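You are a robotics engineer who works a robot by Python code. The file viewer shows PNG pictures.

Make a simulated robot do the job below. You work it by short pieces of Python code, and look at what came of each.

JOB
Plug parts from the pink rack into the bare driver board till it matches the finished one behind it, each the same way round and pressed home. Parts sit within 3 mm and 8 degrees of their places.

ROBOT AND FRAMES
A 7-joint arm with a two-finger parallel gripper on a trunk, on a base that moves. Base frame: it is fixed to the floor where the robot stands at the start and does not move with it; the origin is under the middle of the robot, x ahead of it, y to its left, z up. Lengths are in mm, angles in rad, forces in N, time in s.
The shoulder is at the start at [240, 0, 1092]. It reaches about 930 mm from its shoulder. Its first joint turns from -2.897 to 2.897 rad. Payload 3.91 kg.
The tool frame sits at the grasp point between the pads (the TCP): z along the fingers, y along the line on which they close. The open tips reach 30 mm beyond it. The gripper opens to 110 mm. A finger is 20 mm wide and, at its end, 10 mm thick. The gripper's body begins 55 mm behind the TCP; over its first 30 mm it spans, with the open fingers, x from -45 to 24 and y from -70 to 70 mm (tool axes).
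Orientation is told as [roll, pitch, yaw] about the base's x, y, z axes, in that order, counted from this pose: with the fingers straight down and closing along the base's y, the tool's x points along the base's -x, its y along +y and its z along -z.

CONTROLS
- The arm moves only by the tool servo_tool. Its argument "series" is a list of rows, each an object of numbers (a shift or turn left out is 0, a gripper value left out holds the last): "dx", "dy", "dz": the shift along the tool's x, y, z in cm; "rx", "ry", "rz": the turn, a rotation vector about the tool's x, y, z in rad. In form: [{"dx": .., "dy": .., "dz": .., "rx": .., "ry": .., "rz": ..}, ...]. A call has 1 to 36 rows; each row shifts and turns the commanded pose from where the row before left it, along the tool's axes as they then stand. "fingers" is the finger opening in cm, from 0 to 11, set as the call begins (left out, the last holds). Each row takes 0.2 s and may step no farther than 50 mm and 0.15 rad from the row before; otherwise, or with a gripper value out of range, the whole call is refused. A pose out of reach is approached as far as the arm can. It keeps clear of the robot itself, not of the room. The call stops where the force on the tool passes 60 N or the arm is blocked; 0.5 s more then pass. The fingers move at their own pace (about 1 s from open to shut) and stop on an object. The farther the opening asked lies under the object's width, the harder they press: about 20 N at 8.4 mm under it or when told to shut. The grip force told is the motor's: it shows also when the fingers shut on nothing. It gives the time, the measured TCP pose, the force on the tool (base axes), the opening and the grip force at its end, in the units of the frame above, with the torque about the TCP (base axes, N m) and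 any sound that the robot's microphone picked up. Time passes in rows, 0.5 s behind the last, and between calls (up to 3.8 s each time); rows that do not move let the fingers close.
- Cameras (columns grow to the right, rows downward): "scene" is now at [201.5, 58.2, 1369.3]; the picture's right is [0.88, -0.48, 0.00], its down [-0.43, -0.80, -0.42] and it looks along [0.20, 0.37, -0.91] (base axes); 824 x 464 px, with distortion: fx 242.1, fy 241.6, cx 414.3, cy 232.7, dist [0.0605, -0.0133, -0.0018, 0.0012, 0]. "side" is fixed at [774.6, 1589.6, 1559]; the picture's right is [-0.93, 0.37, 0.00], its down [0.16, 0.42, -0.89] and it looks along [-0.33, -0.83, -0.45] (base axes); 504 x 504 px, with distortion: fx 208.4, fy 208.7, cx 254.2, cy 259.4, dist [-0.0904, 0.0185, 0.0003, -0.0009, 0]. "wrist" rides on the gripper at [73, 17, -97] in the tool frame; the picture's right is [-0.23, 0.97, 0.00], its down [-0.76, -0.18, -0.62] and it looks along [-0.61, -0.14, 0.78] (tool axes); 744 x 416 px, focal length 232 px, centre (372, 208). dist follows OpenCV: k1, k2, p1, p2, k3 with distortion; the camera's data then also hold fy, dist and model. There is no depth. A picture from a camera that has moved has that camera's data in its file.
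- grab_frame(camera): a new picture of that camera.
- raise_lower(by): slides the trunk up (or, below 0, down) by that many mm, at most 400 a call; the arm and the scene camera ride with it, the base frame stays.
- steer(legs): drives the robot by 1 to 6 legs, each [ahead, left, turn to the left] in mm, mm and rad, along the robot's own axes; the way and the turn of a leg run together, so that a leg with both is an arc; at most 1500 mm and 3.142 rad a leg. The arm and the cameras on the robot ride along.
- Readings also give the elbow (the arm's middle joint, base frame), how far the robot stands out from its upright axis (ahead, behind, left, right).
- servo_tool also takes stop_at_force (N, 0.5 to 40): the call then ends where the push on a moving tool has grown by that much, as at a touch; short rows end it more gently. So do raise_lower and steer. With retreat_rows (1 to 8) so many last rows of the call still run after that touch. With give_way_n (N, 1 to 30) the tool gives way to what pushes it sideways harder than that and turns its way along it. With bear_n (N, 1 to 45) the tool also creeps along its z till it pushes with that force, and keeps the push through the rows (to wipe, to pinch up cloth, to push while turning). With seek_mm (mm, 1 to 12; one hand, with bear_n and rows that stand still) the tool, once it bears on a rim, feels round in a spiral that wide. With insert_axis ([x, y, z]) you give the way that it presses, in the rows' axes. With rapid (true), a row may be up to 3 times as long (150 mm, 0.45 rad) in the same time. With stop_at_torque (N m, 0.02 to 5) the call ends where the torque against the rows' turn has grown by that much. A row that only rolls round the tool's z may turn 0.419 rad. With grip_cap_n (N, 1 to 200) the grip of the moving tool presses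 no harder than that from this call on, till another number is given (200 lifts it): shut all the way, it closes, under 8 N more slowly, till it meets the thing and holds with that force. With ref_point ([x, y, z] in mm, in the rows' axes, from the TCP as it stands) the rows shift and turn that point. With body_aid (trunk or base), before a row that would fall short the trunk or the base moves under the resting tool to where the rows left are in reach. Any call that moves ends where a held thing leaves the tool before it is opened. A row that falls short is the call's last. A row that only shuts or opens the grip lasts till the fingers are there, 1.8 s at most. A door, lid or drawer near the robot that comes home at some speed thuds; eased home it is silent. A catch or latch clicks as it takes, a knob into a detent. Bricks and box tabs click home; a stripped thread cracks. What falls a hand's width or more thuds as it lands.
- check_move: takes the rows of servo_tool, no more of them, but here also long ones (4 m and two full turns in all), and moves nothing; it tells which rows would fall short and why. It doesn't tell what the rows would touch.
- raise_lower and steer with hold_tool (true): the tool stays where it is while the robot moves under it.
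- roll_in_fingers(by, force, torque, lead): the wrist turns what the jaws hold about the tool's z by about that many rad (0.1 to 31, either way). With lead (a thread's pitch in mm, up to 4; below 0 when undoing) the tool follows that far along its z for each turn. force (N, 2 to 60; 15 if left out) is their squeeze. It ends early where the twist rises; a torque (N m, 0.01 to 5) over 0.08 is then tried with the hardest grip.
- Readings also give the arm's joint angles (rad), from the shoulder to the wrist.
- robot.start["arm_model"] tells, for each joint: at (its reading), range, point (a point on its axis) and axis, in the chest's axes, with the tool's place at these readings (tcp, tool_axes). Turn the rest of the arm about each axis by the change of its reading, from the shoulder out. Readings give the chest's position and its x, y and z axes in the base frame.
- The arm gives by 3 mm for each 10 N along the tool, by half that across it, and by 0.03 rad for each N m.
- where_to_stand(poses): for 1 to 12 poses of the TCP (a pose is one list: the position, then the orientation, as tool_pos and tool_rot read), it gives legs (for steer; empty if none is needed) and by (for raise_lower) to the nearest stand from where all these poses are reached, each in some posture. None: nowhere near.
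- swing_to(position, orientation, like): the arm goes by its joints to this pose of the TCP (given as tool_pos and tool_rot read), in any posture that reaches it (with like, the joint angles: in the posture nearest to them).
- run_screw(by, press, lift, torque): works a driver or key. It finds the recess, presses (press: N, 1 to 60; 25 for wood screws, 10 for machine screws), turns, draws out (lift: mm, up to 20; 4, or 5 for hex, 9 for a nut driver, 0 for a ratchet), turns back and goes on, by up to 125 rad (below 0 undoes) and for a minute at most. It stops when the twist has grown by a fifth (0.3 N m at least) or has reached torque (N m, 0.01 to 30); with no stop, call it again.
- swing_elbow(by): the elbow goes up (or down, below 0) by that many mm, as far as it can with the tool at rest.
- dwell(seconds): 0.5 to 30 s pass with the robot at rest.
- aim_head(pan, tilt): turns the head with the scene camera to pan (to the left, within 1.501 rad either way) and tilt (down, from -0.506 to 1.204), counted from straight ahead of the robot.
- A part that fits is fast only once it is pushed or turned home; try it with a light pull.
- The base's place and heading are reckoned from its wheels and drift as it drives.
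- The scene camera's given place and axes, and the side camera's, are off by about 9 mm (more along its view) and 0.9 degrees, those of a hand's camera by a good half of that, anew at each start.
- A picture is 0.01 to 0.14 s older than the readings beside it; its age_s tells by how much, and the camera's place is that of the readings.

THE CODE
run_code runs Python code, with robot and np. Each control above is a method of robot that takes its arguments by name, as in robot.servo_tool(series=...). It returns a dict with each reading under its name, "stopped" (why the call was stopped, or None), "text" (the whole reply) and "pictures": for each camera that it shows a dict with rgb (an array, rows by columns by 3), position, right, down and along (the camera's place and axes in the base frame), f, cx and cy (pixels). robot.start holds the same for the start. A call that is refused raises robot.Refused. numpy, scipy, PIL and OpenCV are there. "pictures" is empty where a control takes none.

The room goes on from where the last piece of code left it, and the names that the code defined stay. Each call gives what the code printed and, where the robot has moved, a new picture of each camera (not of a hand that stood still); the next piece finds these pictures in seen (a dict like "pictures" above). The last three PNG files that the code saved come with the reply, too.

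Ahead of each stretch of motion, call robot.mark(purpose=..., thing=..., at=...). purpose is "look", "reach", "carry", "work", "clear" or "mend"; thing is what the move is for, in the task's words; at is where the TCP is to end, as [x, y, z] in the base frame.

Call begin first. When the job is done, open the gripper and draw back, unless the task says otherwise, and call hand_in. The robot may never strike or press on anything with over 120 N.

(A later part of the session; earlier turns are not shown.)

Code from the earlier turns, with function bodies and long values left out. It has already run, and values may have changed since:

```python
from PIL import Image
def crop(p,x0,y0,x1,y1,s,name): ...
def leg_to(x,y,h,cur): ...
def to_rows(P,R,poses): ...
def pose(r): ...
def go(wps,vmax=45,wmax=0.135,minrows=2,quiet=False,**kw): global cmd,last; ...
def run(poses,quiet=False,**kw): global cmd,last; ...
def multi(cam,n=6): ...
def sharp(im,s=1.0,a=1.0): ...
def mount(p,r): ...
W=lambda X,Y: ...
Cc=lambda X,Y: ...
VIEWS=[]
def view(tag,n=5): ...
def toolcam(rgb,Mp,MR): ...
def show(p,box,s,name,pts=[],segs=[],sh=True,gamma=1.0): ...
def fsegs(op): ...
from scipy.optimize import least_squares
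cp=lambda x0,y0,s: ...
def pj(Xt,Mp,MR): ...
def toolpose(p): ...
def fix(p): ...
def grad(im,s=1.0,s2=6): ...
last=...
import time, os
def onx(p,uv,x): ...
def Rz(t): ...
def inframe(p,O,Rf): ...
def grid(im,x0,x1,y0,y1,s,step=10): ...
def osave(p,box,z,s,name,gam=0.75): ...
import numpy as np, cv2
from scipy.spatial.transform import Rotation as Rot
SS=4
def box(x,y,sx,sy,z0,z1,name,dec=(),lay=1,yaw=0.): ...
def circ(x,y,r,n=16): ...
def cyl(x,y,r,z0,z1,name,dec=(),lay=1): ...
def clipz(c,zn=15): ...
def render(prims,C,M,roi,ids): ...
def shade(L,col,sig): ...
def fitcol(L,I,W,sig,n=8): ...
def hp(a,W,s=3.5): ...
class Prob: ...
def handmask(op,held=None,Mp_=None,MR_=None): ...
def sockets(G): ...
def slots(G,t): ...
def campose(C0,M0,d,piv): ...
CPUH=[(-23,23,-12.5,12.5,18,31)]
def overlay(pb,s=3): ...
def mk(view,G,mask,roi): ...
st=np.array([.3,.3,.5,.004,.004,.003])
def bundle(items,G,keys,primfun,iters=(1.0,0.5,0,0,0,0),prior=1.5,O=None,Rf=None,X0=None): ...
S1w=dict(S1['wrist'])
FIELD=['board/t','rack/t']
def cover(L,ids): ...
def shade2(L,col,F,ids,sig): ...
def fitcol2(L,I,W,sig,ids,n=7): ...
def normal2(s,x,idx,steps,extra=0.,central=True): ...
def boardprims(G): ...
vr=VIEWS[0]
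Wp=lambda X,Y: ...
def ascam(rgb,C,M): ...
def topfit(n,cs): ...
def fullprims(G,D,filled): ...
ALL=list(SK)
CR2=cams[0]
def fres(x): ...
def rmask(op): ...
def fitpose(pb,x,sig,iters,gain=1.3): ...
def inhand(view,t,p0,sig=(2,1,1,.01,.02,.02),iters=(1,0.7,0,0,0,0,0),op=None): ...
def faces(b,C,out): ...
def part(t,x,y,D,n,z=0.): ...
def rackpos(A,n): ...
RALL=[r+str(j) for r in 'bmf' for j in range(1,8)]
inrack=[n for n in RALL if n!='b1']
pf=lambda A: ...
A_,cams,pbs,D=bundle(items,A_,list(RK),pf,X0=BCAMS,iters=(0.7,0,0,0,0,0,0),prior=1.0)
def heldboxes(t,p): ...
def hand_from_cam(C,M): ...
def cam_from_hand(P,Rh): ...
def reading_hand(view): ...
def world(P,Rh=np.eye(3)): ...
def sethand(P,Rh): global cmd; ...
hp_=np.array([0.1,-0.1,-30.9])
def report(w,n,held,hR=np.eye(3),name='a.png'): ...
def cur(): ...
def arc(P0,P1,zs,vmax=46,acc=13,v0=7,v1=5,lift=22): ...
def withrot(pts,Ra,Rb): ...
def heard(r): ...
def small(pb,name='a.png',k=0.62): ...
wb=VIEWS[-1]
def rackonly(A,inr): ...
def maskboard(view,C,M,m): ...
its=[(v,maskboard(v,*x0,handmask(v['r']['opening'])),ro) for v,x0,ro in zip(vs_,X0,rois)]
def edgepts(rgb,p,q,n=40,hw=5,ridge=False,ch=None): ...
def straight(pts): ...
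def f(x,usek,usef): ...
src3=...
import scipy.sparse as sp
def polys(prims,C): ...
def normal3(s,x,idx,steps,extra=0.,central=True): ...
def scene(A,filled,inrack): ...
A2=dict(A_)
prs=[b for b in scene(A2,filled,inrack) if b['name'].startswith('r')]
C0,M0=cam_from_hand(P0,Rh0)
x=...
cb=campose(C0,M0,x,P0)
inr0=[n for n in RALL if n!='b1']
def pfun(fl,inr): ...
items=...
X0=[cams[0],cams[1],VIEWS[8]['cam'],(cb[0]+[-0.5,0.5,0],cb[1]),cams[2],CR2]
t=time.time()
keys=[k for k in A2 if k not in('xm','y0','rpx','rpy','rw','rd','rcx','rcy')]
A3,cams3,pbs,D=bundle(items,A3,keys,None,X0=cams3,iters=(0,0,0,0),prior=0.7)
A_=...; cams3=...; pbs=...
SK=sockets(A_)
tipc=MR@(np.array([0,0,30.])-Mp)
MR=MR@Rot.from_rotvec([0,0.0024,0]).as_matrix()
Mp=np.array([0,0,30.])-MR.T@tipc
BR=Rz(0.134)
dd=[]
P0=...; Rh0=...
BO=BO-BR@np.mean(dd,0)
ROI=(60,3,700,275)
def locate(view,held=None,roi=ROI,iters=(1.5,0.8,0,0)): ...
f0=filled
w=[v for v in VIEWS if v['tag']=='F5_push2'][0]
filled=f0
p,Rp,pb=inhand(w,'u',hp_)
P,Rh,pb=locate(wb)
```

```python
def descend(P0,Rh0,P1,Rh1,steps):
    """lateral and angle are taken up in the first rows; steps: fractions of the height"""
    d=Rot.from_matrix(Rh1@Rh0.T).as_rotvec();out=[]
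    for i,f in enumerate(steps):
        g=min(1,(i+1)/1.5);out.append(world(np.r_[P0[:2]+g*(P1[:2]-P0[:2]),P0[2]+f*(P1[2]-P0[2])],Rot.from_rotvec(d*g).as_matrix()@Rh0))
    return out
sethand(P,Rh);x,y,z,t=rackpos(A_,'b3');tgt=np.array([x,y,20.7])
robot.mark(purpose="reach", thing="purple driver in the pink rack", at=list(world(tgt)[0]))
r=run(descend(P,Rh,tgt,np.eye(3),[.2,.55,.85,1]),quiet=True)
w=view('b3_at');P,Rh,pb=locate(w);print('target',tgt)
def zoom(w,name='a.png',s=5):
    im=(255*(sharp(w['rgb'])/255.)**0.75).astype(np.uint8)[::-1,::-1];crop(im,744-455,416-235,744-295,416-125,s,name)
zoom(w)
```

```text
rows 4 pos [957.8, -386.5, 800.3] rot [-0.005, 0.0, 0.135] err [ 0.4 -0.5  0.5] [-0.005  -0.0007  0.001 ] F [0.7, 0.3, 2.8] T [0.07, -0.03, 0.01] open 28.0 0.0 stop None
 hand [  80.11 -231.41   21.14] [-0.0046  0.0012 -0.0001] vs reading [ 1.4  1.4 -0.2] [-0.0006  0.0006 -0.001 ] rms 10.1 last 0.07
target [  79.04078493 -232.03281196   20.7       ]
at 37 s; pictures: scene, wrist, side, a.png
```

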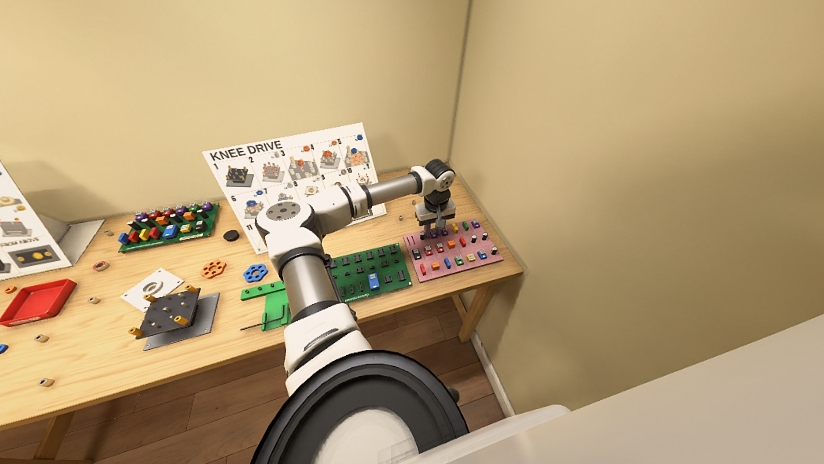

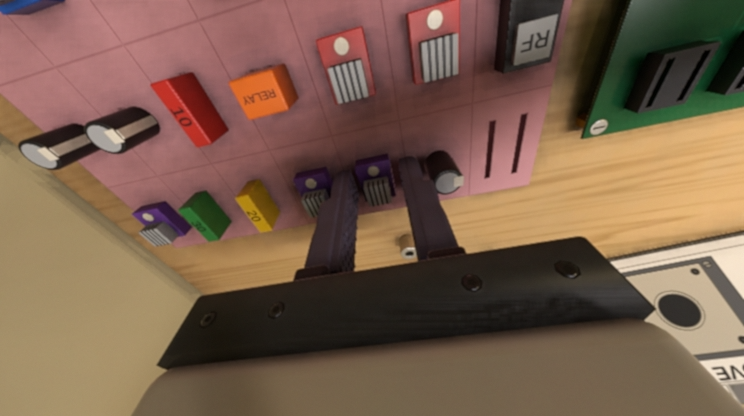

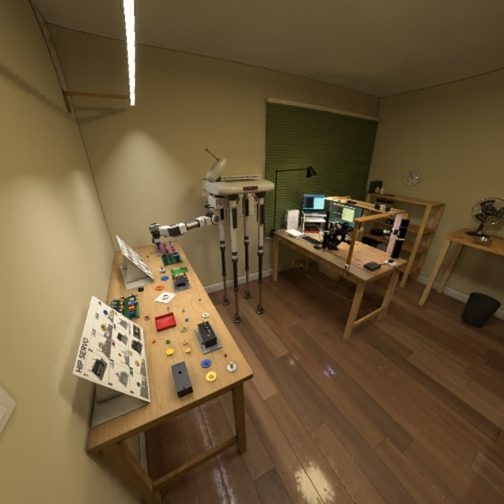

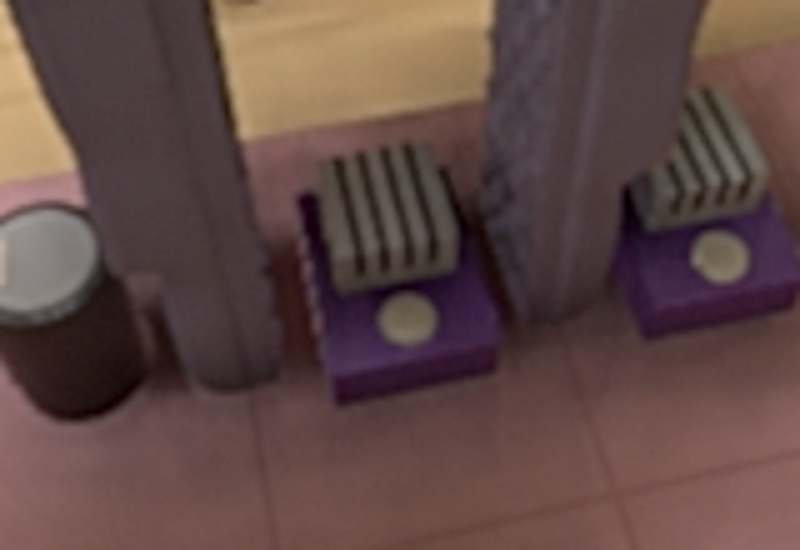

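```python
TIP=31.7
Pc,Rc_=cur();Pg=np.array([Pc[0]-0.9,Pc[1]-0.5,24.2])
r=run([world(Pg,Rc_)],quiet=True)
r=run([world(Pg,Rc_)],quiet=True,fingers=0)
w=view('b3_grip');inrack.remove('b3');x,y,z,t=rackpos(A_,'b3')
P,Rh,pb=locate(w,('d',np.array([0,0,-33.5])))
p0=Rh.T@(np.array([x,y,z])-P);print('expected in hand',p0.round(2))
p,Rp,pb=inhand(w,'d',p0,sig=(2,1,1,.01,.02,.02));print('in hand',p.round(2),Rot.from_matrix(Rp).as_rotvec().round(3),pb.rms,pb.sd.round(2))
Image.fromarray(overlay(pb)).resize((680,816)).save('a.png')
```

```text
rows 1 pos [955.6, -387.2, 803.2] rot [-0.005, 0.0, 0.137] err [-1.  -0.6 -0.1] [-0.005  -0.0007  0.003 ] F [-0.2, -0.4, 0.6] T [0.01, -0.01, -0.04] open 28.0 0.0 stop None
rows 1 pos [955.7, -387.4, 803.2] rot [0.005, -0.003, 0.137] err [-0.9 -0.8 -0.1] [ 0.0054 -0.0023  0.003 ] F [-0.6, -0.3, -0.1] T [0.01, -0.01, 0.03] open 19.1 20.3 stop None
 hand [  78.81 -232.09   24.43] [ 0.0042 -0.0017  0.0009] vs reading [ 1.5  0.9 -0. ] [-0.0004  0.0008 -0.0014] rms 10.4 last 0.07
expected in hand [  0.17  -0.09 -34.17]
in hand [ -1.03  -0.2  -32.92] [-0.001 -0.012 -0.001] 6.513505935668945 [0.38 0.16 0.53 0.01 0.02 0.01]
at 38 s; pictures: scene, wrist, side, a.png
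```

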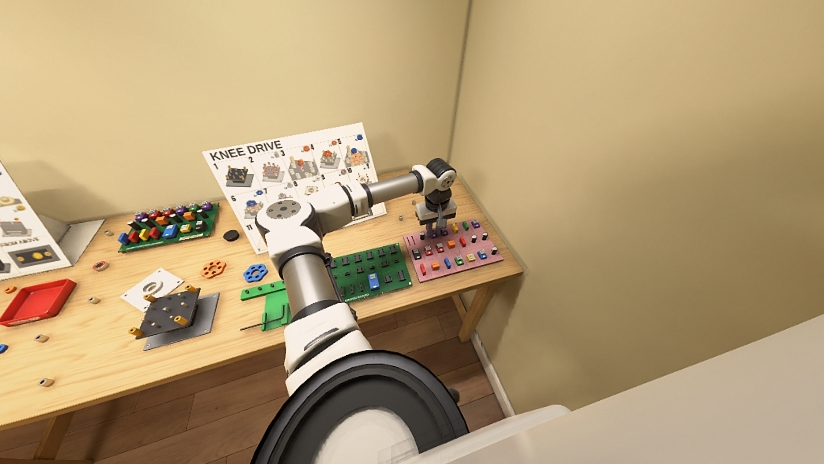

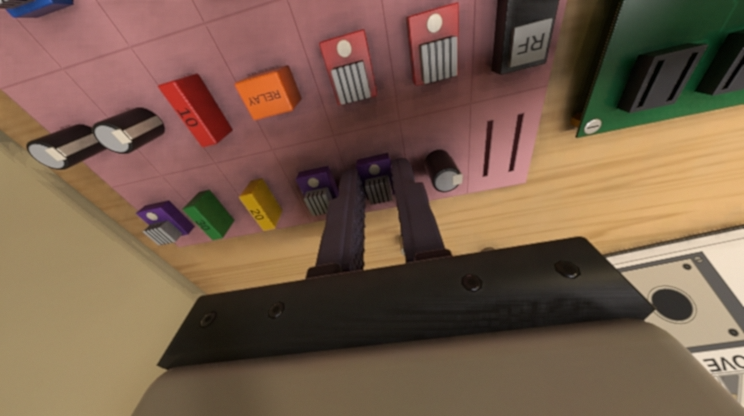

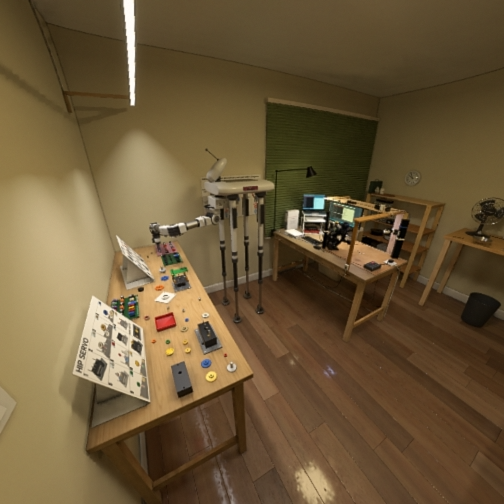

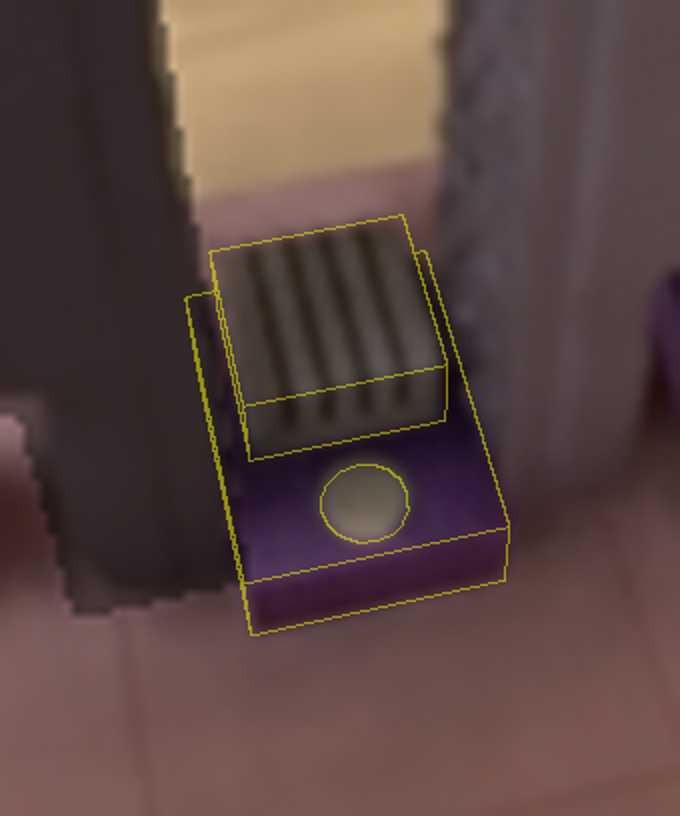

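```python
def inhand_fixed(w,t,p0):
    p,Rp,pb=inhand(w,t,p0,sig=(2,0.7,0.03,.003,.01,.01),iters=(1,0.7,0,0,0));return p,Rp,pb
pg,Rg,pb=inhand_fixed(w,'d',p0);print(pg.round(2),Rot.from_matrix(Rg).as_rotvec().round(3))
HP=np.array([(p0[0]+pg[0])/2,-0.1,p0[2]]);HT='d'
sethand(P,Rh);n='B1';tgt=np.array([*SK[n][:2],12.])-HP
robot.mark(purpose="carry", thing="purple driver", at=list(world(tgt)[0]))
r=run(withrot(arc(P,tgt,62,v0=4),Rh,np.eye(3)),quiet=True)
w=view(n+'_hover');P,Rh,e=report(w,n,(HT,HP),name=None)
p,Rp,pb2=inhand_fixed(w,HT,p0);print('slip',(p-pg).round(2),Rot.from_matrix(Rp).as_rotvec().round(3))
zoom(w)
```

```text
[ -0.4   -0.34 -34.17] [ 0.    -0.003 -0.001]
rows 14 pos [890.9, -69.9, 823.9] rot [-0.007, -0.002, 0.134] err [-0.8 -0.1 -1.4] [-0.0067 -0.0029 -0.    ] F [0.0, -0.7, 0.1] T [0.02, 0.0, 0.01] open 19.1 19.9 stop None
 hand [52.98 90.79 44.74] [-0.0081 -0.0022  0.0021] vs reading [-2.3  0.8 -0.1] [-0.0006 -0.      0.0021] rms 8.9 last 0.06
 part vs socket [-3.06  0.42 10.57] [-0.0081 -0.0022  0.0021]
slip [0.05 0.17 0.  ] [-0.001  0.004  0.009]
at 41 s; pictures: scene, wrist, side, a.png
```

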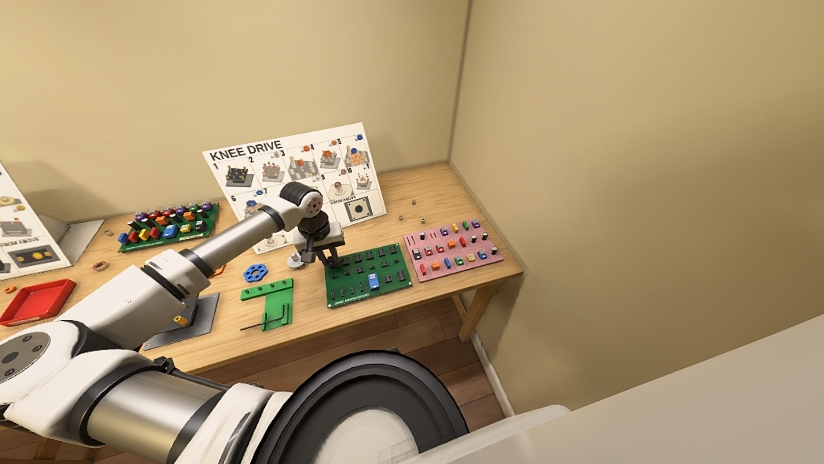

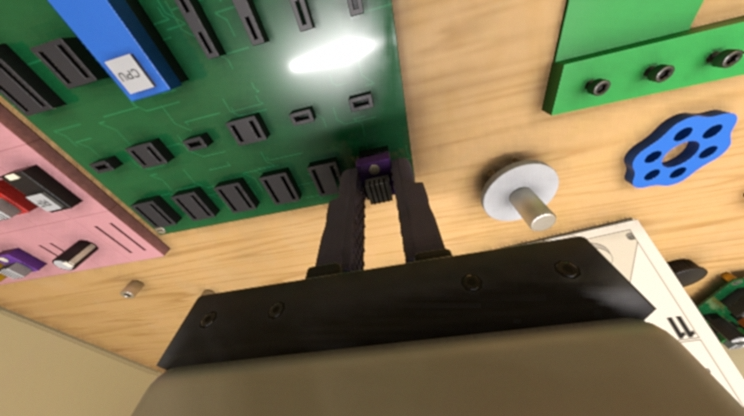

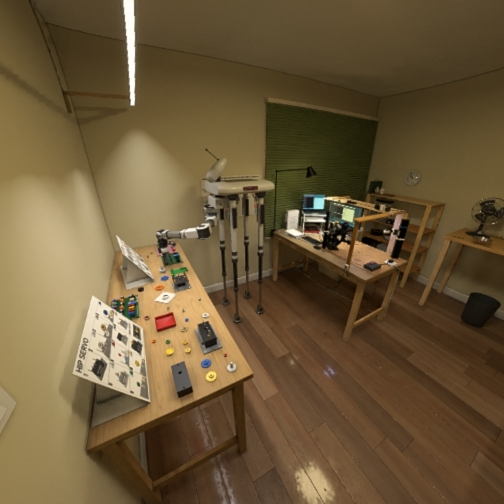

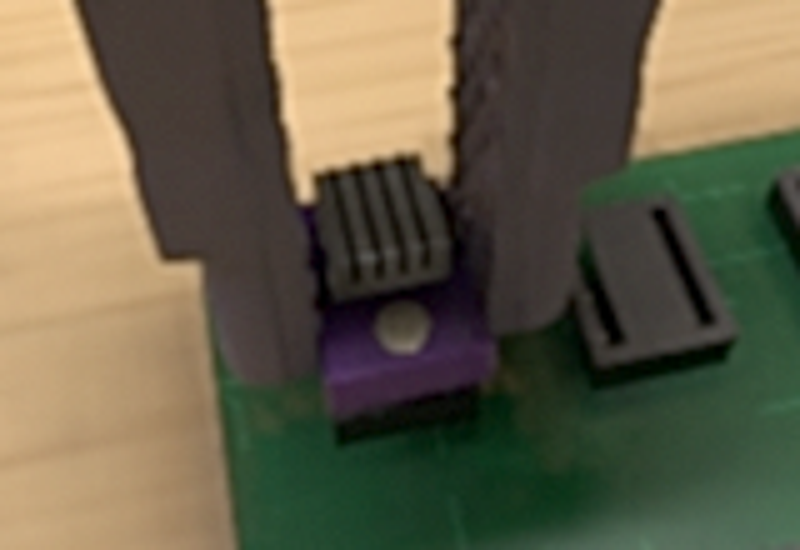

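```python
tipc=MR@(np.array([0,0,32.])-Mp);MR=MR@Rz(-0.011);Mp=np.array([0,0,32.])-MR.T@tipc
for it,c in list(zip(items,cams3))[:4]: it[0]['cam']=c
for v in VIEWS:
    if v.get('tag') in('F5_hover','F5_push'): v.pop('cam',None)
def refit_frame():
    global BO,BR
    vs=[v for v in VIEWS if 'cam' in v];Pb=[];Pw=[];dr=[]
    for v in vs:
        P,Rh=hand_from_cam(*v['cam']);P0,Rh0=reading_hand(v);Pb.append(P);Pw.append(BO+BR@P0);dr.append(Rot.from_matrix(BR@Rh0@Rh.T).as_rotvec())
    Pb,Pw=np.array(Pb),np.array(Pw);f=lambda x:(x[:3]+Pb@Rz(x[3]).T-Pw).ravel()
    so=least_squares(f,np.r_[BO,0.125]);BO=so.x[:3];BR=Rz(so.x[3]);print('frame',so.x.round(4),'res sd',so.fun.reshape(-1,3).std(0).round(2),'by angles',np.mean(dr,0).round(4))
refit_frame()
def checkpart(w,n,dims=(0,1,2)):
    C,M=w['cam'];x,y,t=SK[n];base=scene(A_,[f for f in w['filled'] if f!=n],w['inrack'])
    def fun(q):
        prs=[dict(b) for b in base]
        for b in prs:
            if b['name']=='k'+n: b['dec']=[];b['kids']=[part(t,x+q[6],y+q[7],A_,'p'+n,q[8])]
        return prs,C,M
    c=pj(np.array([[x+a,y+b,z] for a in(-26,26) for b in(-18,18) for z in(-8,26)]),C,M);lo=np.maximum(c.min(0),0).astype(int);hi=np.minimum(c.max(0),[744,416]).astype(int)
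    pb=Prob(w['rgb'],w['mask'],(lo[0],lo[1],hi[0],hi[1]),fun);q=np.zeros(9);idx=np.array([6,7,8]);Pm=np.diag(1/np.array([.4,.25,2])**2)
    for ex in(1,0.5,0,0,0):
        H,g=pb.normal(q,idx,np.r_[st,.3,.3,.3],ex);q[6:]+=np.linalg.solve(H+Pm,g-Pm@q[6:])
    pb.L=pb.lab(q);return q[6:],pb
q,pb=checkpart(w,'F5');print('CPU offset',q.round(2));Image.fromarray(overlay(pb)).save('a.png')
P,Rh=hand_from_cam(*w['cam']);print(P,Rot.from_matrix(Rh).as_rotvec())
```

```text
frame [ 8.489899e+02 -1.667273e+02  7.791285e+02  1.233000e-01] res sd [0.56 0.34 0.4 ] by angles [0.0007 0.0002 0.1232]
CPU offset [-0.11  0.77  1.6 ]
[52.98221365 90.7938431  44.7361611 ] [-0.00815474 -0.00216006  0.01309692]
at 41 s; pictures: a.png
```

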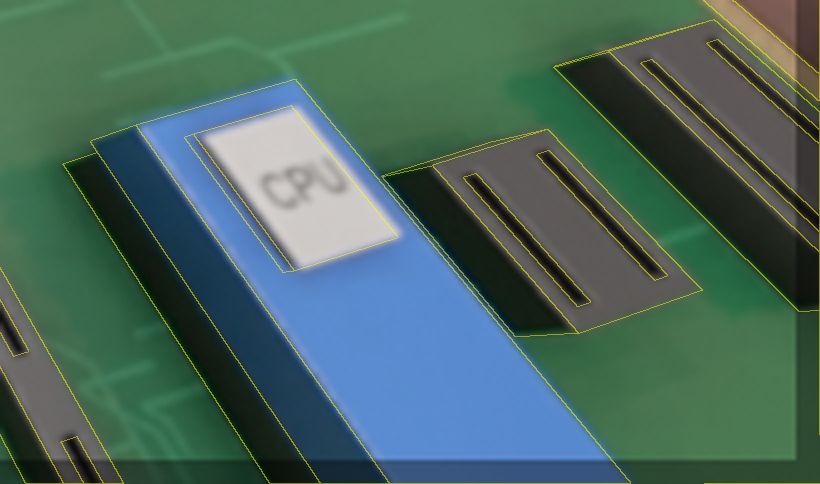

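```python
sethand(P,Rh);tgt=np.array([*SK[n][:2],8.3])-HP
robot.mark(purpose="carry", thing="purple driver", at=list(world(tgt)[0]))
r=run(descend(P,Rh,tgt,np.eye(3),[.4,1]),quiet=True)
w=view(n+'_hover2');P,Rh,e=report(w,n,(HT,HP),name=None)
```

```text
rows 2 pos [894.3, -71.9, 822.5] rot [0.007, 0.004, 0.117] err [ 0.7 -1.5  0.9] [ 0.0065  0.0048 -0.0063] F [0.1, 0.5, -0.1] T [-0.01, 0.0, 0.0] open 19.1 20.1 stop None
 hand [56.88 89.43 42.7 ] [ 0.0041  0.0032 -0.0051] vs reading [ 0.2  0.9 -0.8] [-0.0036  0.0001  0.0007] rms 9.5 last 0.03
 part vs socket [ 0.65 -0.52  8.53] [ 0.0041  0.0032 -0.0051]
at 42 s; pictures: scene, wrist, side
```

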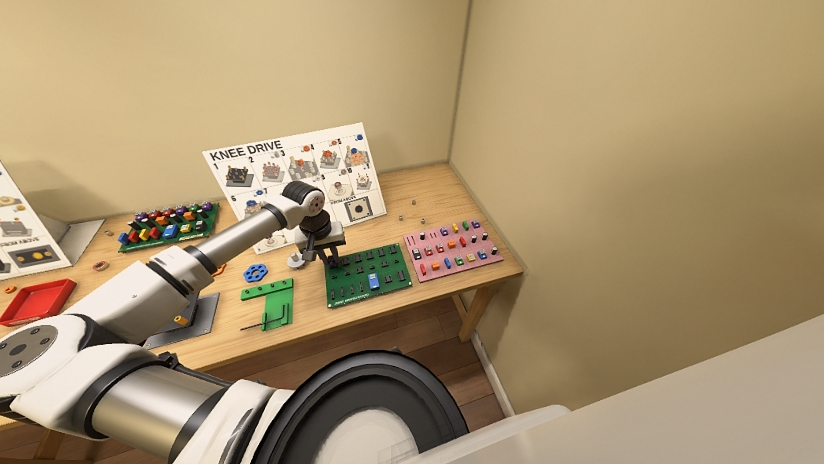

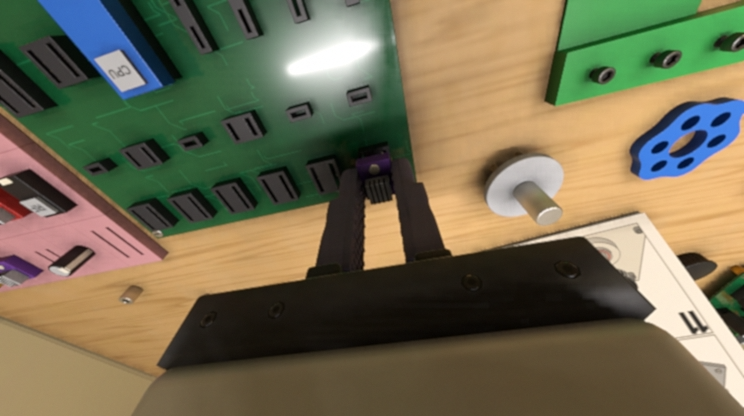

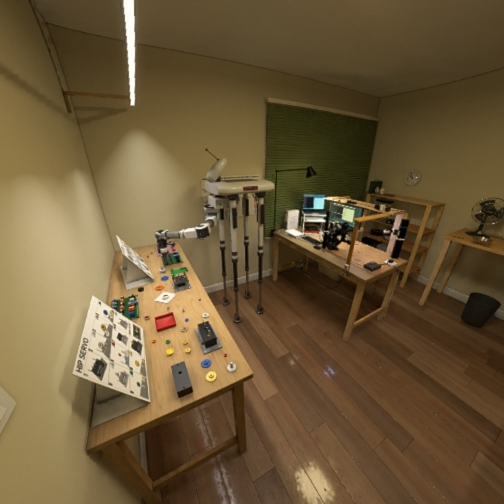

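```python
def press(n,P,Rh,e,gain=0.8,depth=-4.0,limit=15):
    global last
    sethand(P,Rh);cor=np.r_[-gain*e[:2],0];dz=e[2]-depth
    zs=[0.3,1.5]+list(np.linspace(1.5,dz,max(2,int(np.ceil((dz-1.5)/2.8)))+1)[1:]) if e[2]<10 else [1.2,e[2]-7.5]+list(np.linspace(e[2]-7.5,dz,5)[1:])
    robot.mark(purpose="work", thing="press the "+NAME[n]+" home in its socket", at=list(world(P+cor-[0,0,e[2]])[0]))
    r=run([world(P+cor-[0,0,z],Rh) for z in zs],quiet=True,stop_at_force=limit);print(heard(r))
    return r
NAME=dict(B1='purple driver',B2='red driver',B3='red driver',B4='purple driver',B5='green driver',B6='purple driver',M1='capacitor',M2='capacitor',M3='orange relay',M4='capacitor',M5='orange relay',M6='capacitor',F1='blue 15 A fuse',F2='red 10 A fuse',F3='yellow 20 A fuse',F4='red 10 A fuse',F5='blue CPU module',F6='yellow IMU module',F7='black RF module')
r=press(n,P,Rh,e)
w=view(n+'_in');P,Rh,e=report(w,n,(HT,HP),name=None)
p,Rp,pb2=inhand_fixed(w,HT,p0);print('in hand',p.round(2),Rot.from_matrix(Rp).as_rotvec().round(3));zoom(w)
```

```text
rows 6 pos [893.8, -69.9, 813.5] rot [0.009, 0.001, 0.117] err [-0.1  0.7  4.2] [ 0.0051 -0.0016 -0.0012] F [-1.0, 3.5, 10.7] T [0.1, 0.01, -0.01] open 19.1 19.8 stop None
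['heard: snap']
 hand [56.26 89.69 34.76] [ 0.0077 -0.0048 -0.0041] vs reading [ 0.2 -0.8 -0.1] [-0.0008 -0.0052  0.0014] rms 9.9 last 0.01
 part vs socket [ 0.31 -0.15  0.6 ] [ 0.0077 -0.0048 -0.0041]
in hand [ -0.3   -0.1  -34.17] [-0.001 -0.002  0.006]
at 44 s; pictures: scene, wrist, side, a.png
```

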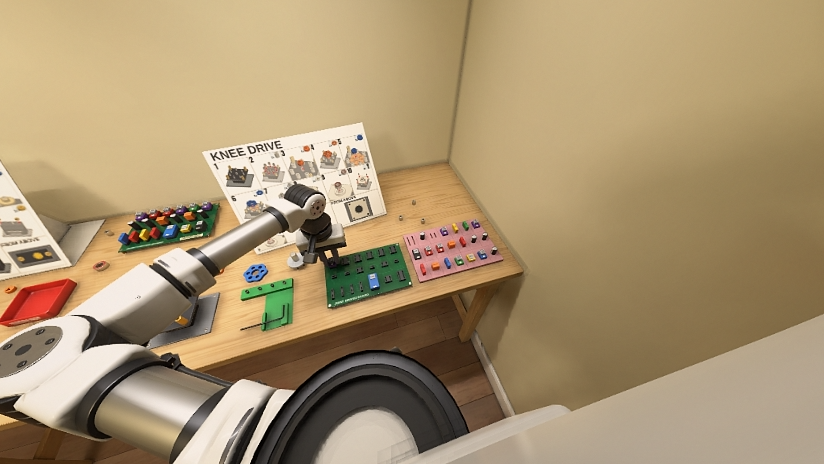

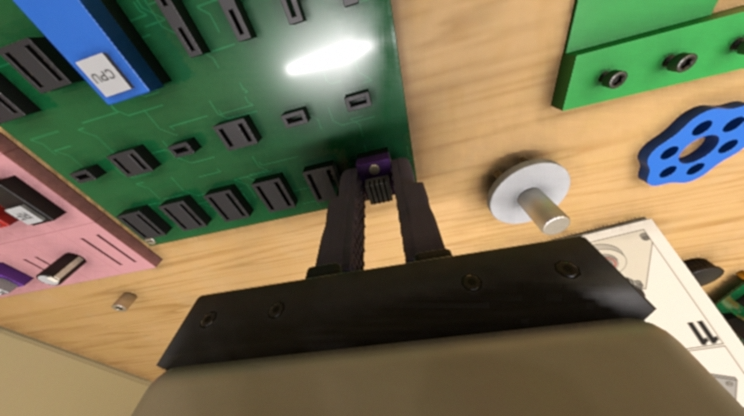

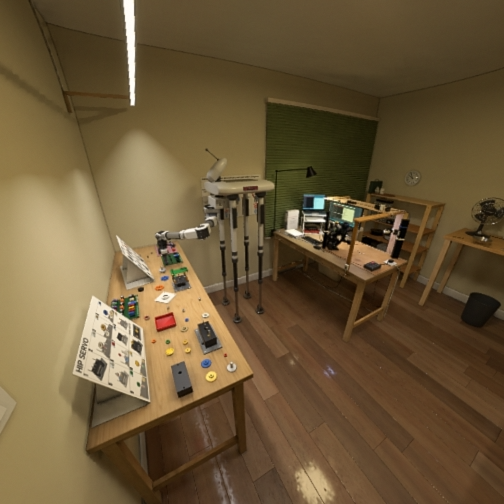

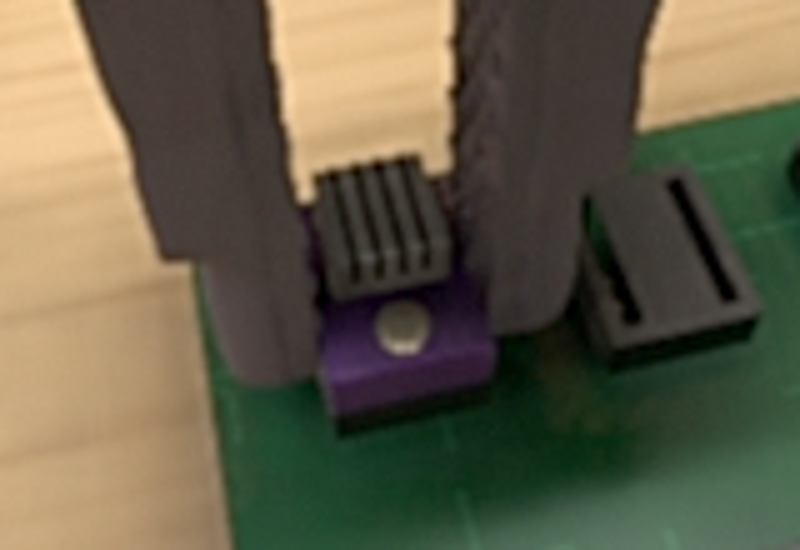

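```python
WID=dict(d=20,q=20,i=20,r=20,c=15,f=9,u=24)
OPN=dict(d=2.65,q=2.65,i=2.65,r=2.65,c=2.3,f=1.5,u=2.8)
GZ=dict(d=2.6,q=2.6,i=2.6,r=4.5,c=5,f=4.5)
SRC=dict(B1='b3',B2='m2',B3='m3',B4='b4',B5='f4',B6='b7',M1='b2',M2='m6',M3='f2',M4='m7',M5='m4',M6='f7',F1='f3',F2='f1',F3='b5',F4='m5',F6='f5',F7='m1')
ST={}
def blend(P,Rh,g=0.45):
    Pc,Rc_=cur();d=Rot.from_matrix(Rh@Rc_.T).as_rotvec();sethand(Pc+g*(P-Pc),Rot.from_rotvec(0.3*d).as_matrix()@Rc_)
def tallest():
    h=[A_[SK[f][2].upper()+'H']+A_.get(SK[f][2].upper()+'kH',0)+1 for f in filled];return max(h+[13.5])
def ok(r,fmax=6):
    if r['stopped'] or np.linalg.norm(r['wrist_force'])>fmax: raise RuntimeError('unexpected: %s %s'%(r['stopped'],r['wrist_force']))
def release(n,Pin,nextop=None):
    t=SK[n][2];Pc,Rc_=cur();Pa=np.r_[Pin[:2]*.5+Pc[:2]*.5,Pin[2]+0.3]
    if n not in filled: filled.append(n)
    rows=[Pa,Pa];rise=nextop is None or abs(nextop-OPN[t])>0.01
    if rise:
        top=A_[t.upper()+'H']+A_.get(t.upper()+'kH',0);zt=max(top,tallest())+TIP+6
        rows+=[np.r_[Pa[:2],Pa[2]+f*(zt-Pa[2])] for f in(.25,.7,1)]
    robot.mark(purpose="clear", thing=NAME[n], at=list(world(rows[-1])[0]))
    r=run([world(p,Rc_) for p in rows],quiet=True,fingers=OPN[t]);ok(r)
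def reach(n,dz=0):
    rn=SRC[n];x,y,z,t=rackpos(A_,rn);tgt=np.array([x,y,A_['rz']+0.3+GZ[t]+TIP+dz]);Pc,Rc_=cur()
    robot.mark(purpose="reach", thing=NAME[n]+" in the pink rack", at=list(world(tgt)[0]))
    r=run(withrot(arc(Pc,tgt,tallest()+TIP+7,lift=16),Rc_,np.eye(3)),quiet=True,fingers=OPN[t]);ok(r)
    w=view(rn+'_at');P,Rh,pb=locate(w);print(' off target',(P-tgt).round(2));blend(P,Rh);ST.update(P=P,Rh=Rh,tgt=tgt);return w
def grip(n):
    rn=SRC[n];x,y,z,t=rackpos(A_,rn);Pc,Rc_=cur();P,Rh,tgt=ST['P'],ST['Rh'],ST['tgt']
    e=P+Rh@[0,0,-28]+[0,0,28]-tgt;assert np.abs(e).max()<3.2,e
    cor=-e*[abs(e[0])>1.5,abs(e[1])>0.5,abs(e[2])>1.0]*0.8
    r=run([world(Pc+cor,Rc_)]+([world(Pc+cor,Rc_)] if cor.any() else []),quiet=True,fingers=0)
    for k in range(2):
        if r['grip_force']>17 and r['opening']<WID[t]+0.5: break
        r=run([world(Pc+cor,Rc_)],quiet=True)
    assert WID[t]-3<r['opening']<WID[t]+0.6,r['opening']
    w=view(rn+'_grip');inrack.remove(rn)
    P,Rh,pb=locate(w,(t,np.array([0,0,z-tgt[2]])));p0=Rh.T@(np.array([x,y,z])-P)
    pg,Rg,pb=inhand_fixed(w,t,p0*[1,0,1]);print(' in hand: by rack',p0.round(2),'by sight',pg.round(2),Rot.from_matrix(Rg).as_rotvec().round(3))
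    ST.update(p0=p0,pg=pg,HP=np.array([(p0[0]+pg[0])/2,-0.1 if t!='c' else (p0[1]+pg[1])/2,p0[2]]),t=t,pb=pb);return w
def carry(n,zh=10.):
    Pc,Rc_=cur();HP=ST['HP'];t=ST['t'];tgt=np.array([*SK[n][:2],zh])-HP
    robot.mark(purpose="carry", thing=NAME[n], at=list(world(tgt)[0]))
    r=run(withrot(arc(Pc,tgt,tallest()+7+6-HP[2],v0=4,lift=14),Rc_,np.eye(3)),quiet=True);ok(r)
    return measure(n,'_hover')
def measure(n,tag,free=True):
    w=view(n+tag);t=ST['t'];p,Rp,pb=inhand_fixed(w,t,ST['p0']*[1,0,1]);slip=p-ST['pg'];print(' slip',slip.round(2),Rot.from_matrix(Rp).as_rotvec().round(3))
    P,Rh,e=report(w,n,(t,ST['HP']),name=None)
    if free: blend(P,Rh)
    ST.update(P=P,Rh=Rh,e=e,slip=slip,pb=pb);return w
BIAS=np.array([0.2,-0.05,0.])
def align(n,z=8.6):
    Pc,Rc_=cur();e=ST['e']-BIAS;d=np.r_[-0.85*e[:2],min(0,z-e[2])]
    r=run([world(Pc+d*[.7,.7,.4],Rc_),world(Pc+d,Rc_)],quiet=True);ok(r);return measure(n,'_hover2')
def press(n,gain=0.85,depth=-4.3,limit=16):
    Pc,Rc_=cur();e=ST['e']-BIAS;cor=np.r_[-gain*e[:2],0];dz=e[2]-depth;z2=max(1.0,e[2]-7.8)
    zs=[0.4*z2,z2]+list(np.linspace(z2,dz,5)[1:])
    robot.mark(purpose="work", thing="press the "+NAME[n]+" home in its socket", at=list(world(ST['P']+cor-[0,0,e[2]])[0]))
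    r=run([world(Pc+cor-[0,0,z],Rc_) for z in zs],quiet=True,stop_at_force=limit);print(heard(r))
    w=measure(n,'_in',free=False);ST['snap']=bool(heard(r));return w
Pc,_=cur();sethand(Pc,Rot.from_rotvec([0.003,0,-0.003]).as_matrix())
release('B1',P,OPN['d']);n='B2';w=reach(n);zoom(w)
```

```text
rows 2 pos [892.5, -73.2, 813.9] rot [0.007, 0.001, 0.117] err [-1.3 -2.5 -0.3] [ 0.0039  0.0015 -0.0033] F [-0.6, 0.0, 0.7] T [-0.02, 0.02, -0.01] open 26.1 0.2 stop None
rows 13 pos [891.7, -357.0, 801.9] rot [0.003, 0.002, 0.118] err [-0.1 -0.1 -1.2] [ 0.0027  0.0023 -0.0053] F [0.3, 0.1, 0.1] T [-0.02, 0.02, 0.01] open 26.1 0.1 stop None
 hand [  18.7  -193.73   23.05] [ 0.0012  0.0023 -0.0051] vs reading [0.2 0.4 0. ] [-0.0014  0.0004  0.0004] rms 7.4 last 0.02
 off target [-0.37  0.26 -0.95]
at 48 s; pictures: scene, wrist, side, a.png
```

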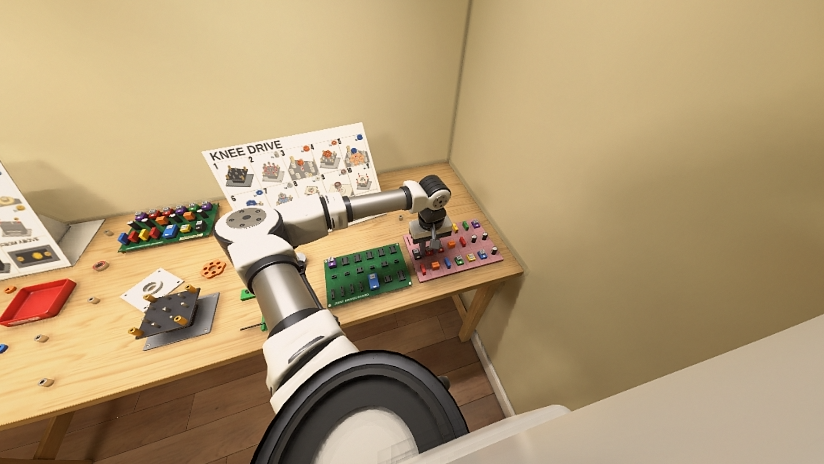

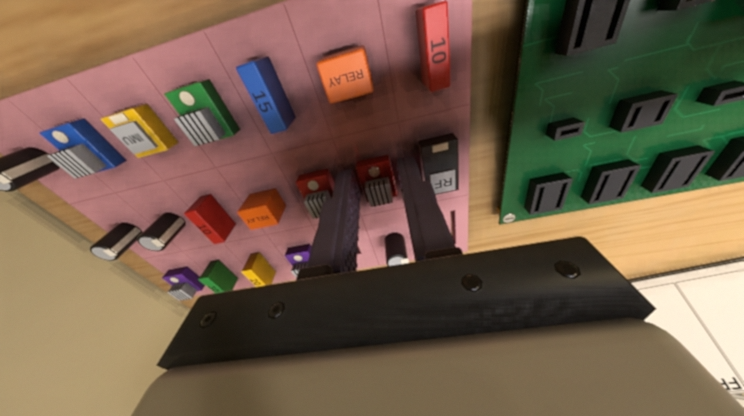

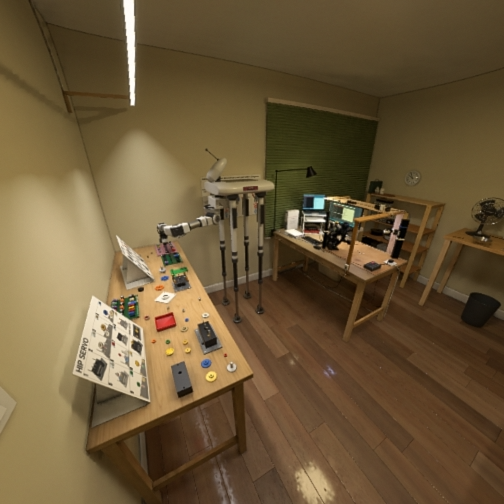

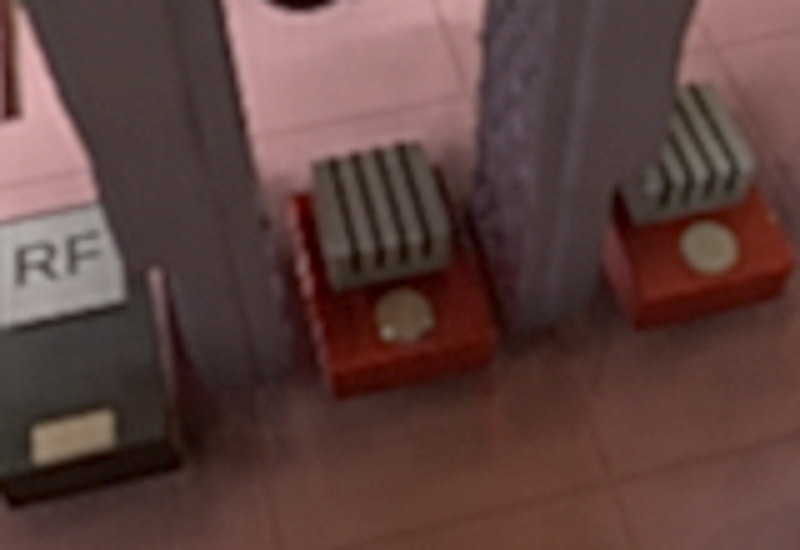

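```python
GZ.update(d=3.2,q=3.2,i=3.2)
grip(n);w=carry(n,10.5);zoom(w)
```

```text
rows 1 pos [891.7, -356.9, 801.9] rot [0.002, 0.003, 0.123] err [ 0.1 -0.1 -0.8] [0.0014 0.0025 0.0013] F [0.5, -0.3, -0.4] T [-0.05, 0.02, 0.01] open 19.1 20.2 stop None
 hand [  18.95 -193.68   22.78] [ 0.0005  0.0021 -0.0006] vs reading [-0.4 -0.  -0.5] [-0.0013 -0.0009  0.0007] rms 7.4 last 0.02
 in hand: by rack [  0.19  -0.32 -32.52] by sight [  0.22  -0.42 -32.52] [ 0.    -0.001  0.001]
rows 12 pos [897.1, -106.2, 821.6] rot [0.002, 0.005, 0.123] err [-0.6 -0.  -0.5] [ 0.0014  0.0052 -0.0003] F [-0.9, 0.4, 0.8] T [-0.03, 0.02, -0.02] open 19.1 20.2 stop None
 slip [-0.05  0.12  0.  ] [-0.     0.005  0.001]
 hand [55.29 54.75 41.97] [-0.0009  0.005   0.0005] vs reading [-0.1  0.  -0.1] [-0.0036  0.0003  0.0006] rms 8.6 last 0.02
 part vs socket [-0.67  0.61  9.46] [-0.0009  0.005   0.0005]
at 51 s; pictures: scene, wrist, side, a.png
```

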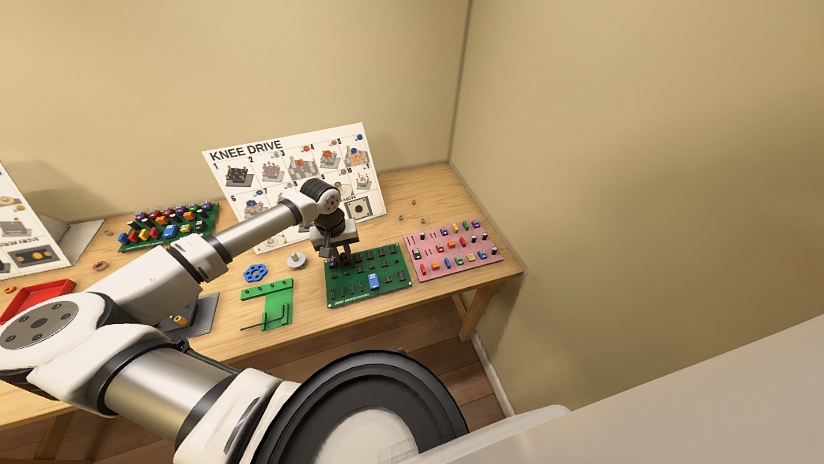

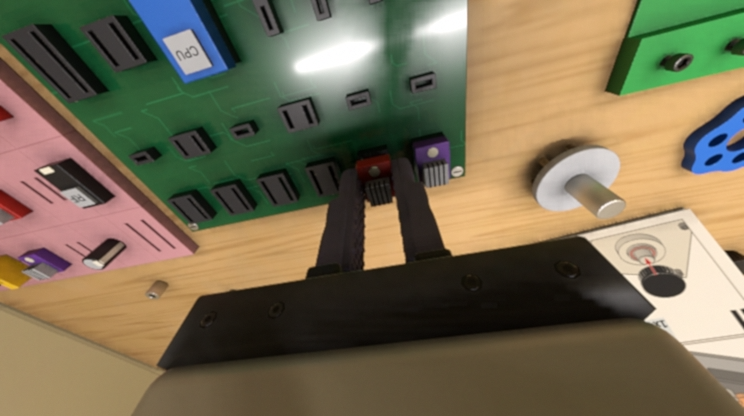

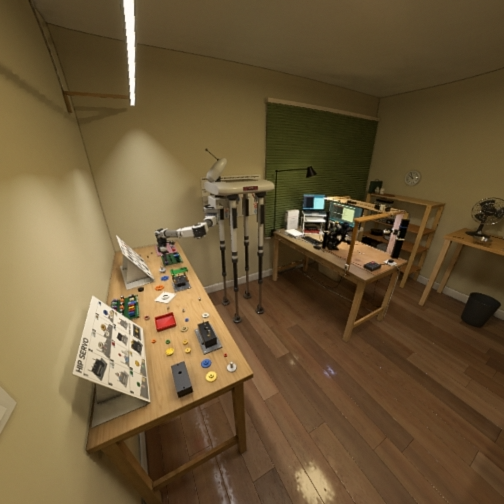

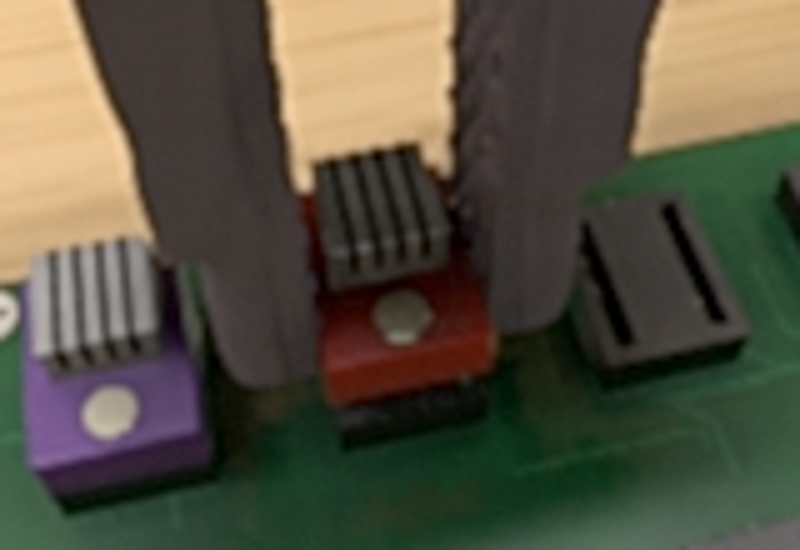

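```python
print('B1',checkpart(w,'B1')[0].round(2),'F5',checkpart(w,'F5')[0].round(2))
w=press(n);zoom(w)
```

```text
B1 [-0.26 -0.18  1.01] F5 [-0.09  0.27  1.19]
rows 6 pos [897.9, -105.5, 812.6] rot [0.004, 0.0, 0.123] err [-0.4  0.9  4.7] [ 0.0044 -0.001  -0.0004] F [-0.8, 3.7, 7.2] T [0.1, 0.01, 0.01] open 19.1 19.5 stop None
['heard: snap']
 slip [-0.09  0.22 -0.  ] [-0.     0.002  0.001]
 hand [56.11 54.01 33.13] [0.0025 0.0011 0.0006] vs reading [ 0.2 -0.5 -0.3] [-0.0026  0.0007  0.0008] rms 9.1 last 0.02
 part vs socket [ 0.28 -0.01  0.61] [0.0025 0.0011 0.0006]
at 53 s; pictures: scene, wrist, side, a.png
```

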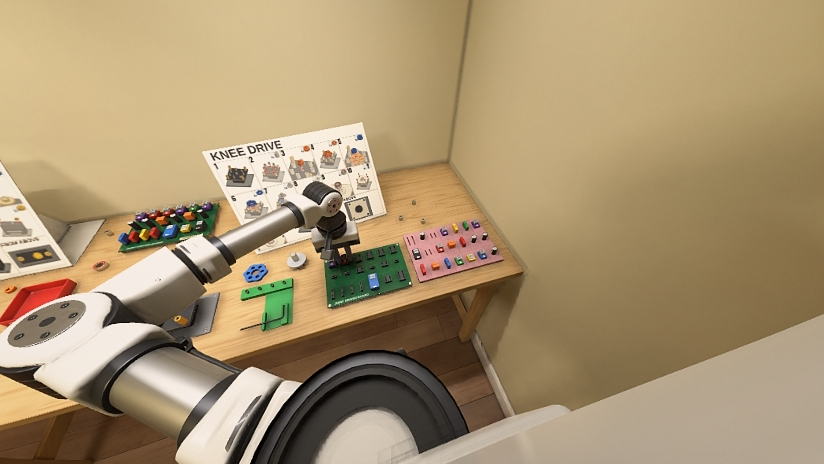

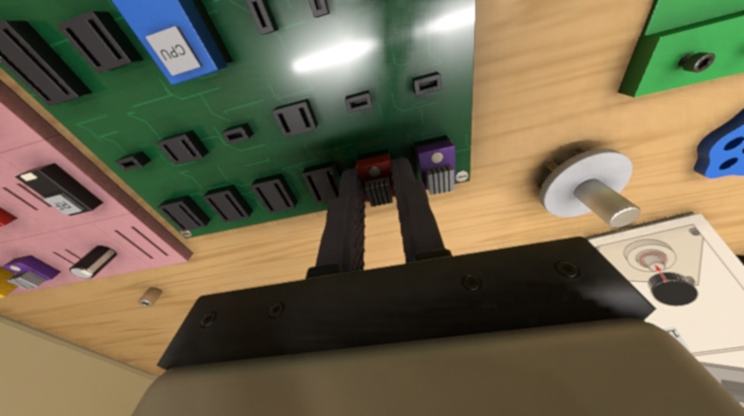

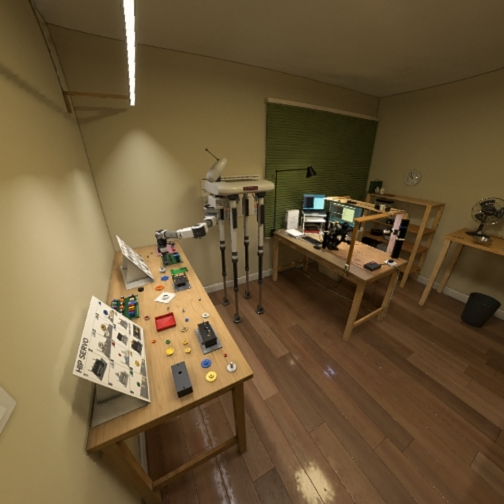

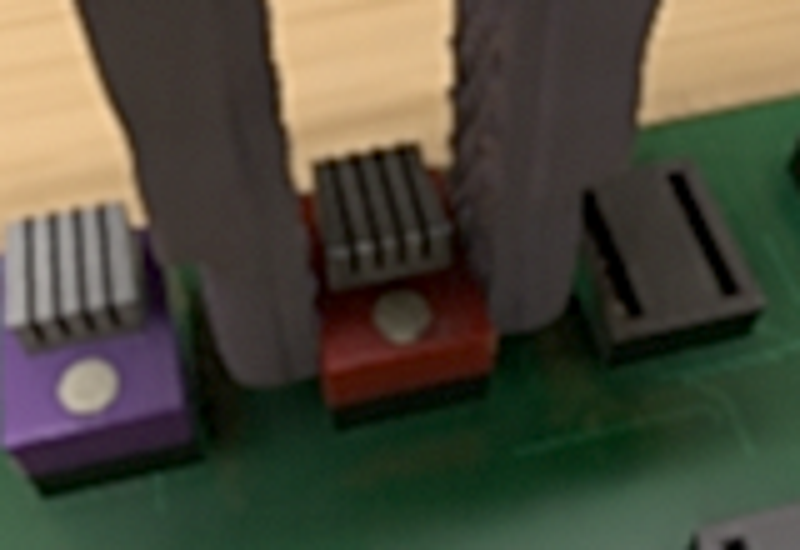

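```python
def seated():
    return ST['snap'] and ST['e'][2]<1.4 and np.abs(ST['e'][:2]).max()<1.2 and not last['stopped']
def cycle(prev,n,zh=10.5):
    assert seated()
    release(prev,ST['P'],OPN[SK[n][2]]);reach(n);grip(n);w=carry(n,zh)
    assert np.abs(ST['slip']).max()<0.7,'slip'
    if np.abs(ST['e'][:2]-BIAS[:2]).max()>1.5: w=align(n)
    assert np.abs(ST['e'][:2]-BIAS[:2]).max()<1.5
    w=press(n,depth=-5.3);print(n,'seated' if seated() else 'NOT SEATED');return w
w=cycle('B2','B3');zoom(w)
```

```text
rows 2 pos [897.4, -107.6, 812.7] rot [0.0, 0.002, 0.124] err [-0.7 -1.3  0.1] [0.0002 0.0005 0.0006] F [0.9, -0.3, 0.4] T [-0.03, 0.0, 0.0] open 26.1 0.1 stop None
rows 13 pos [897.3, -395.0, 803.3] rot [0.0, 0.002, 0.126] err [ 0.9 -0.4 -0.4] [-0.0002  0.002   0.0027] F [0.2, 0.8, -1.0] T [-0.01, 0.01, 0.01] open 26.1 0.0 stop None
 hand [  19.68 -232.41   24.31] [-0.0002  0.0024  0.0006] vs reading [-0.1 -0.4 -0.2] [-0.0004  0.0011 -0.0007] rms 7.8 last 0.02
 off target [ 0.64 -0.42 -0.29]
rows 1 pos [897.2, -395.0, 803.2] rot [0.0, 0.002, 0.126] err [ 0.5 -0.2 -0.4] [-0.0001  0.0013  0.0026] F [-0.1, 0.5, 0.2] T [0.0, -0.02, 0.0] open 18.8 19.9 stop None
 hand [  19.61 -232.29   24.29] [-0.0007  0.0014  0.0005] vs reading [-0.1 -0.3 -0.2] [-0.0008  0.0002 -0.0007] rms 7.8 last 0.01
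 in hand: by rack [ -0.52   0.33 -34.02] by sight [ -0.44  -0.39 -34.02] [ 0.    -0.003 -0.002]
rows 12 pos [901.2, -143.3, 824.7] rot [0.0, 0.002, 0.126] err [-1.6 -1.5  1. ] [-0.0002  0.002   0.0027] F [0.1, 0.1, -0.5] T [-0.01, 0.0, -0.01] open 19.0 20.1 stop None
 slip [-0.18  0.26  0.  ] [-0.     0.001  0.009]
 hand [55.09 16.32 45.24] [0.     0.0032 0.0018] vs reading [ 0.3 -0.4 -0.3] [-0.0007  0.001  -0.0002] rms 8.1 last 0.02
 part vs socket [-1.5  -1.78 11.22] [0.     0.0032 0.0018]
rows 2 pos [902.7, -142.4, 820.6] rot [0.0, 0.002, 0.126] err [-0.8 -1.3 -0.8] [-0.0001  0.001   0.0022] F [0.1, 0.1, -0.9] T [0.02, 0.0, 0.02] open 19.0 19.9 stop None
 slip [-0.19  0.24  0.  ] [-0.     0.001  0.006]
 hand [56.98 18.42 42.77] [-0.0006  0.0029  0.0027] vs reading [0.5 0.6 0.4] [-0.0005  0.0003  0.0011] rms 8.2 last 0.04
 part vs socket [0.41 0.3  8.75] [-0.0006  0.0029  0.0027]
rows 6 pos [903.0, -142.7, 813.7] rot [0.0, 0.002, 0.126] err [-0.3 -1.2  6.1] [0.0001 0.0005 0.0016] F [-2.0, -0.4, 13.7] T [-0.01, 0.1, 0.02] open 19.0 19.9 stop None
['heard: snap']
 slip [-0.09  0.1   0.  ] [ 0.    -0.002  0.   ]
 hand [56.9  18.17 34.47] [-0.0002  0.0034  0.0018] vs reading [ 0.1  0.2 -0.4] [-0.0001  0.0007  0.0006] rms 8.6 last 0.01
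 part vs socket [0.31 0.07 0.45] [-0.0002  0.0034  0.0018]
B3 seated
at 62 s; pictures: scene, wrist, side, a.png
```

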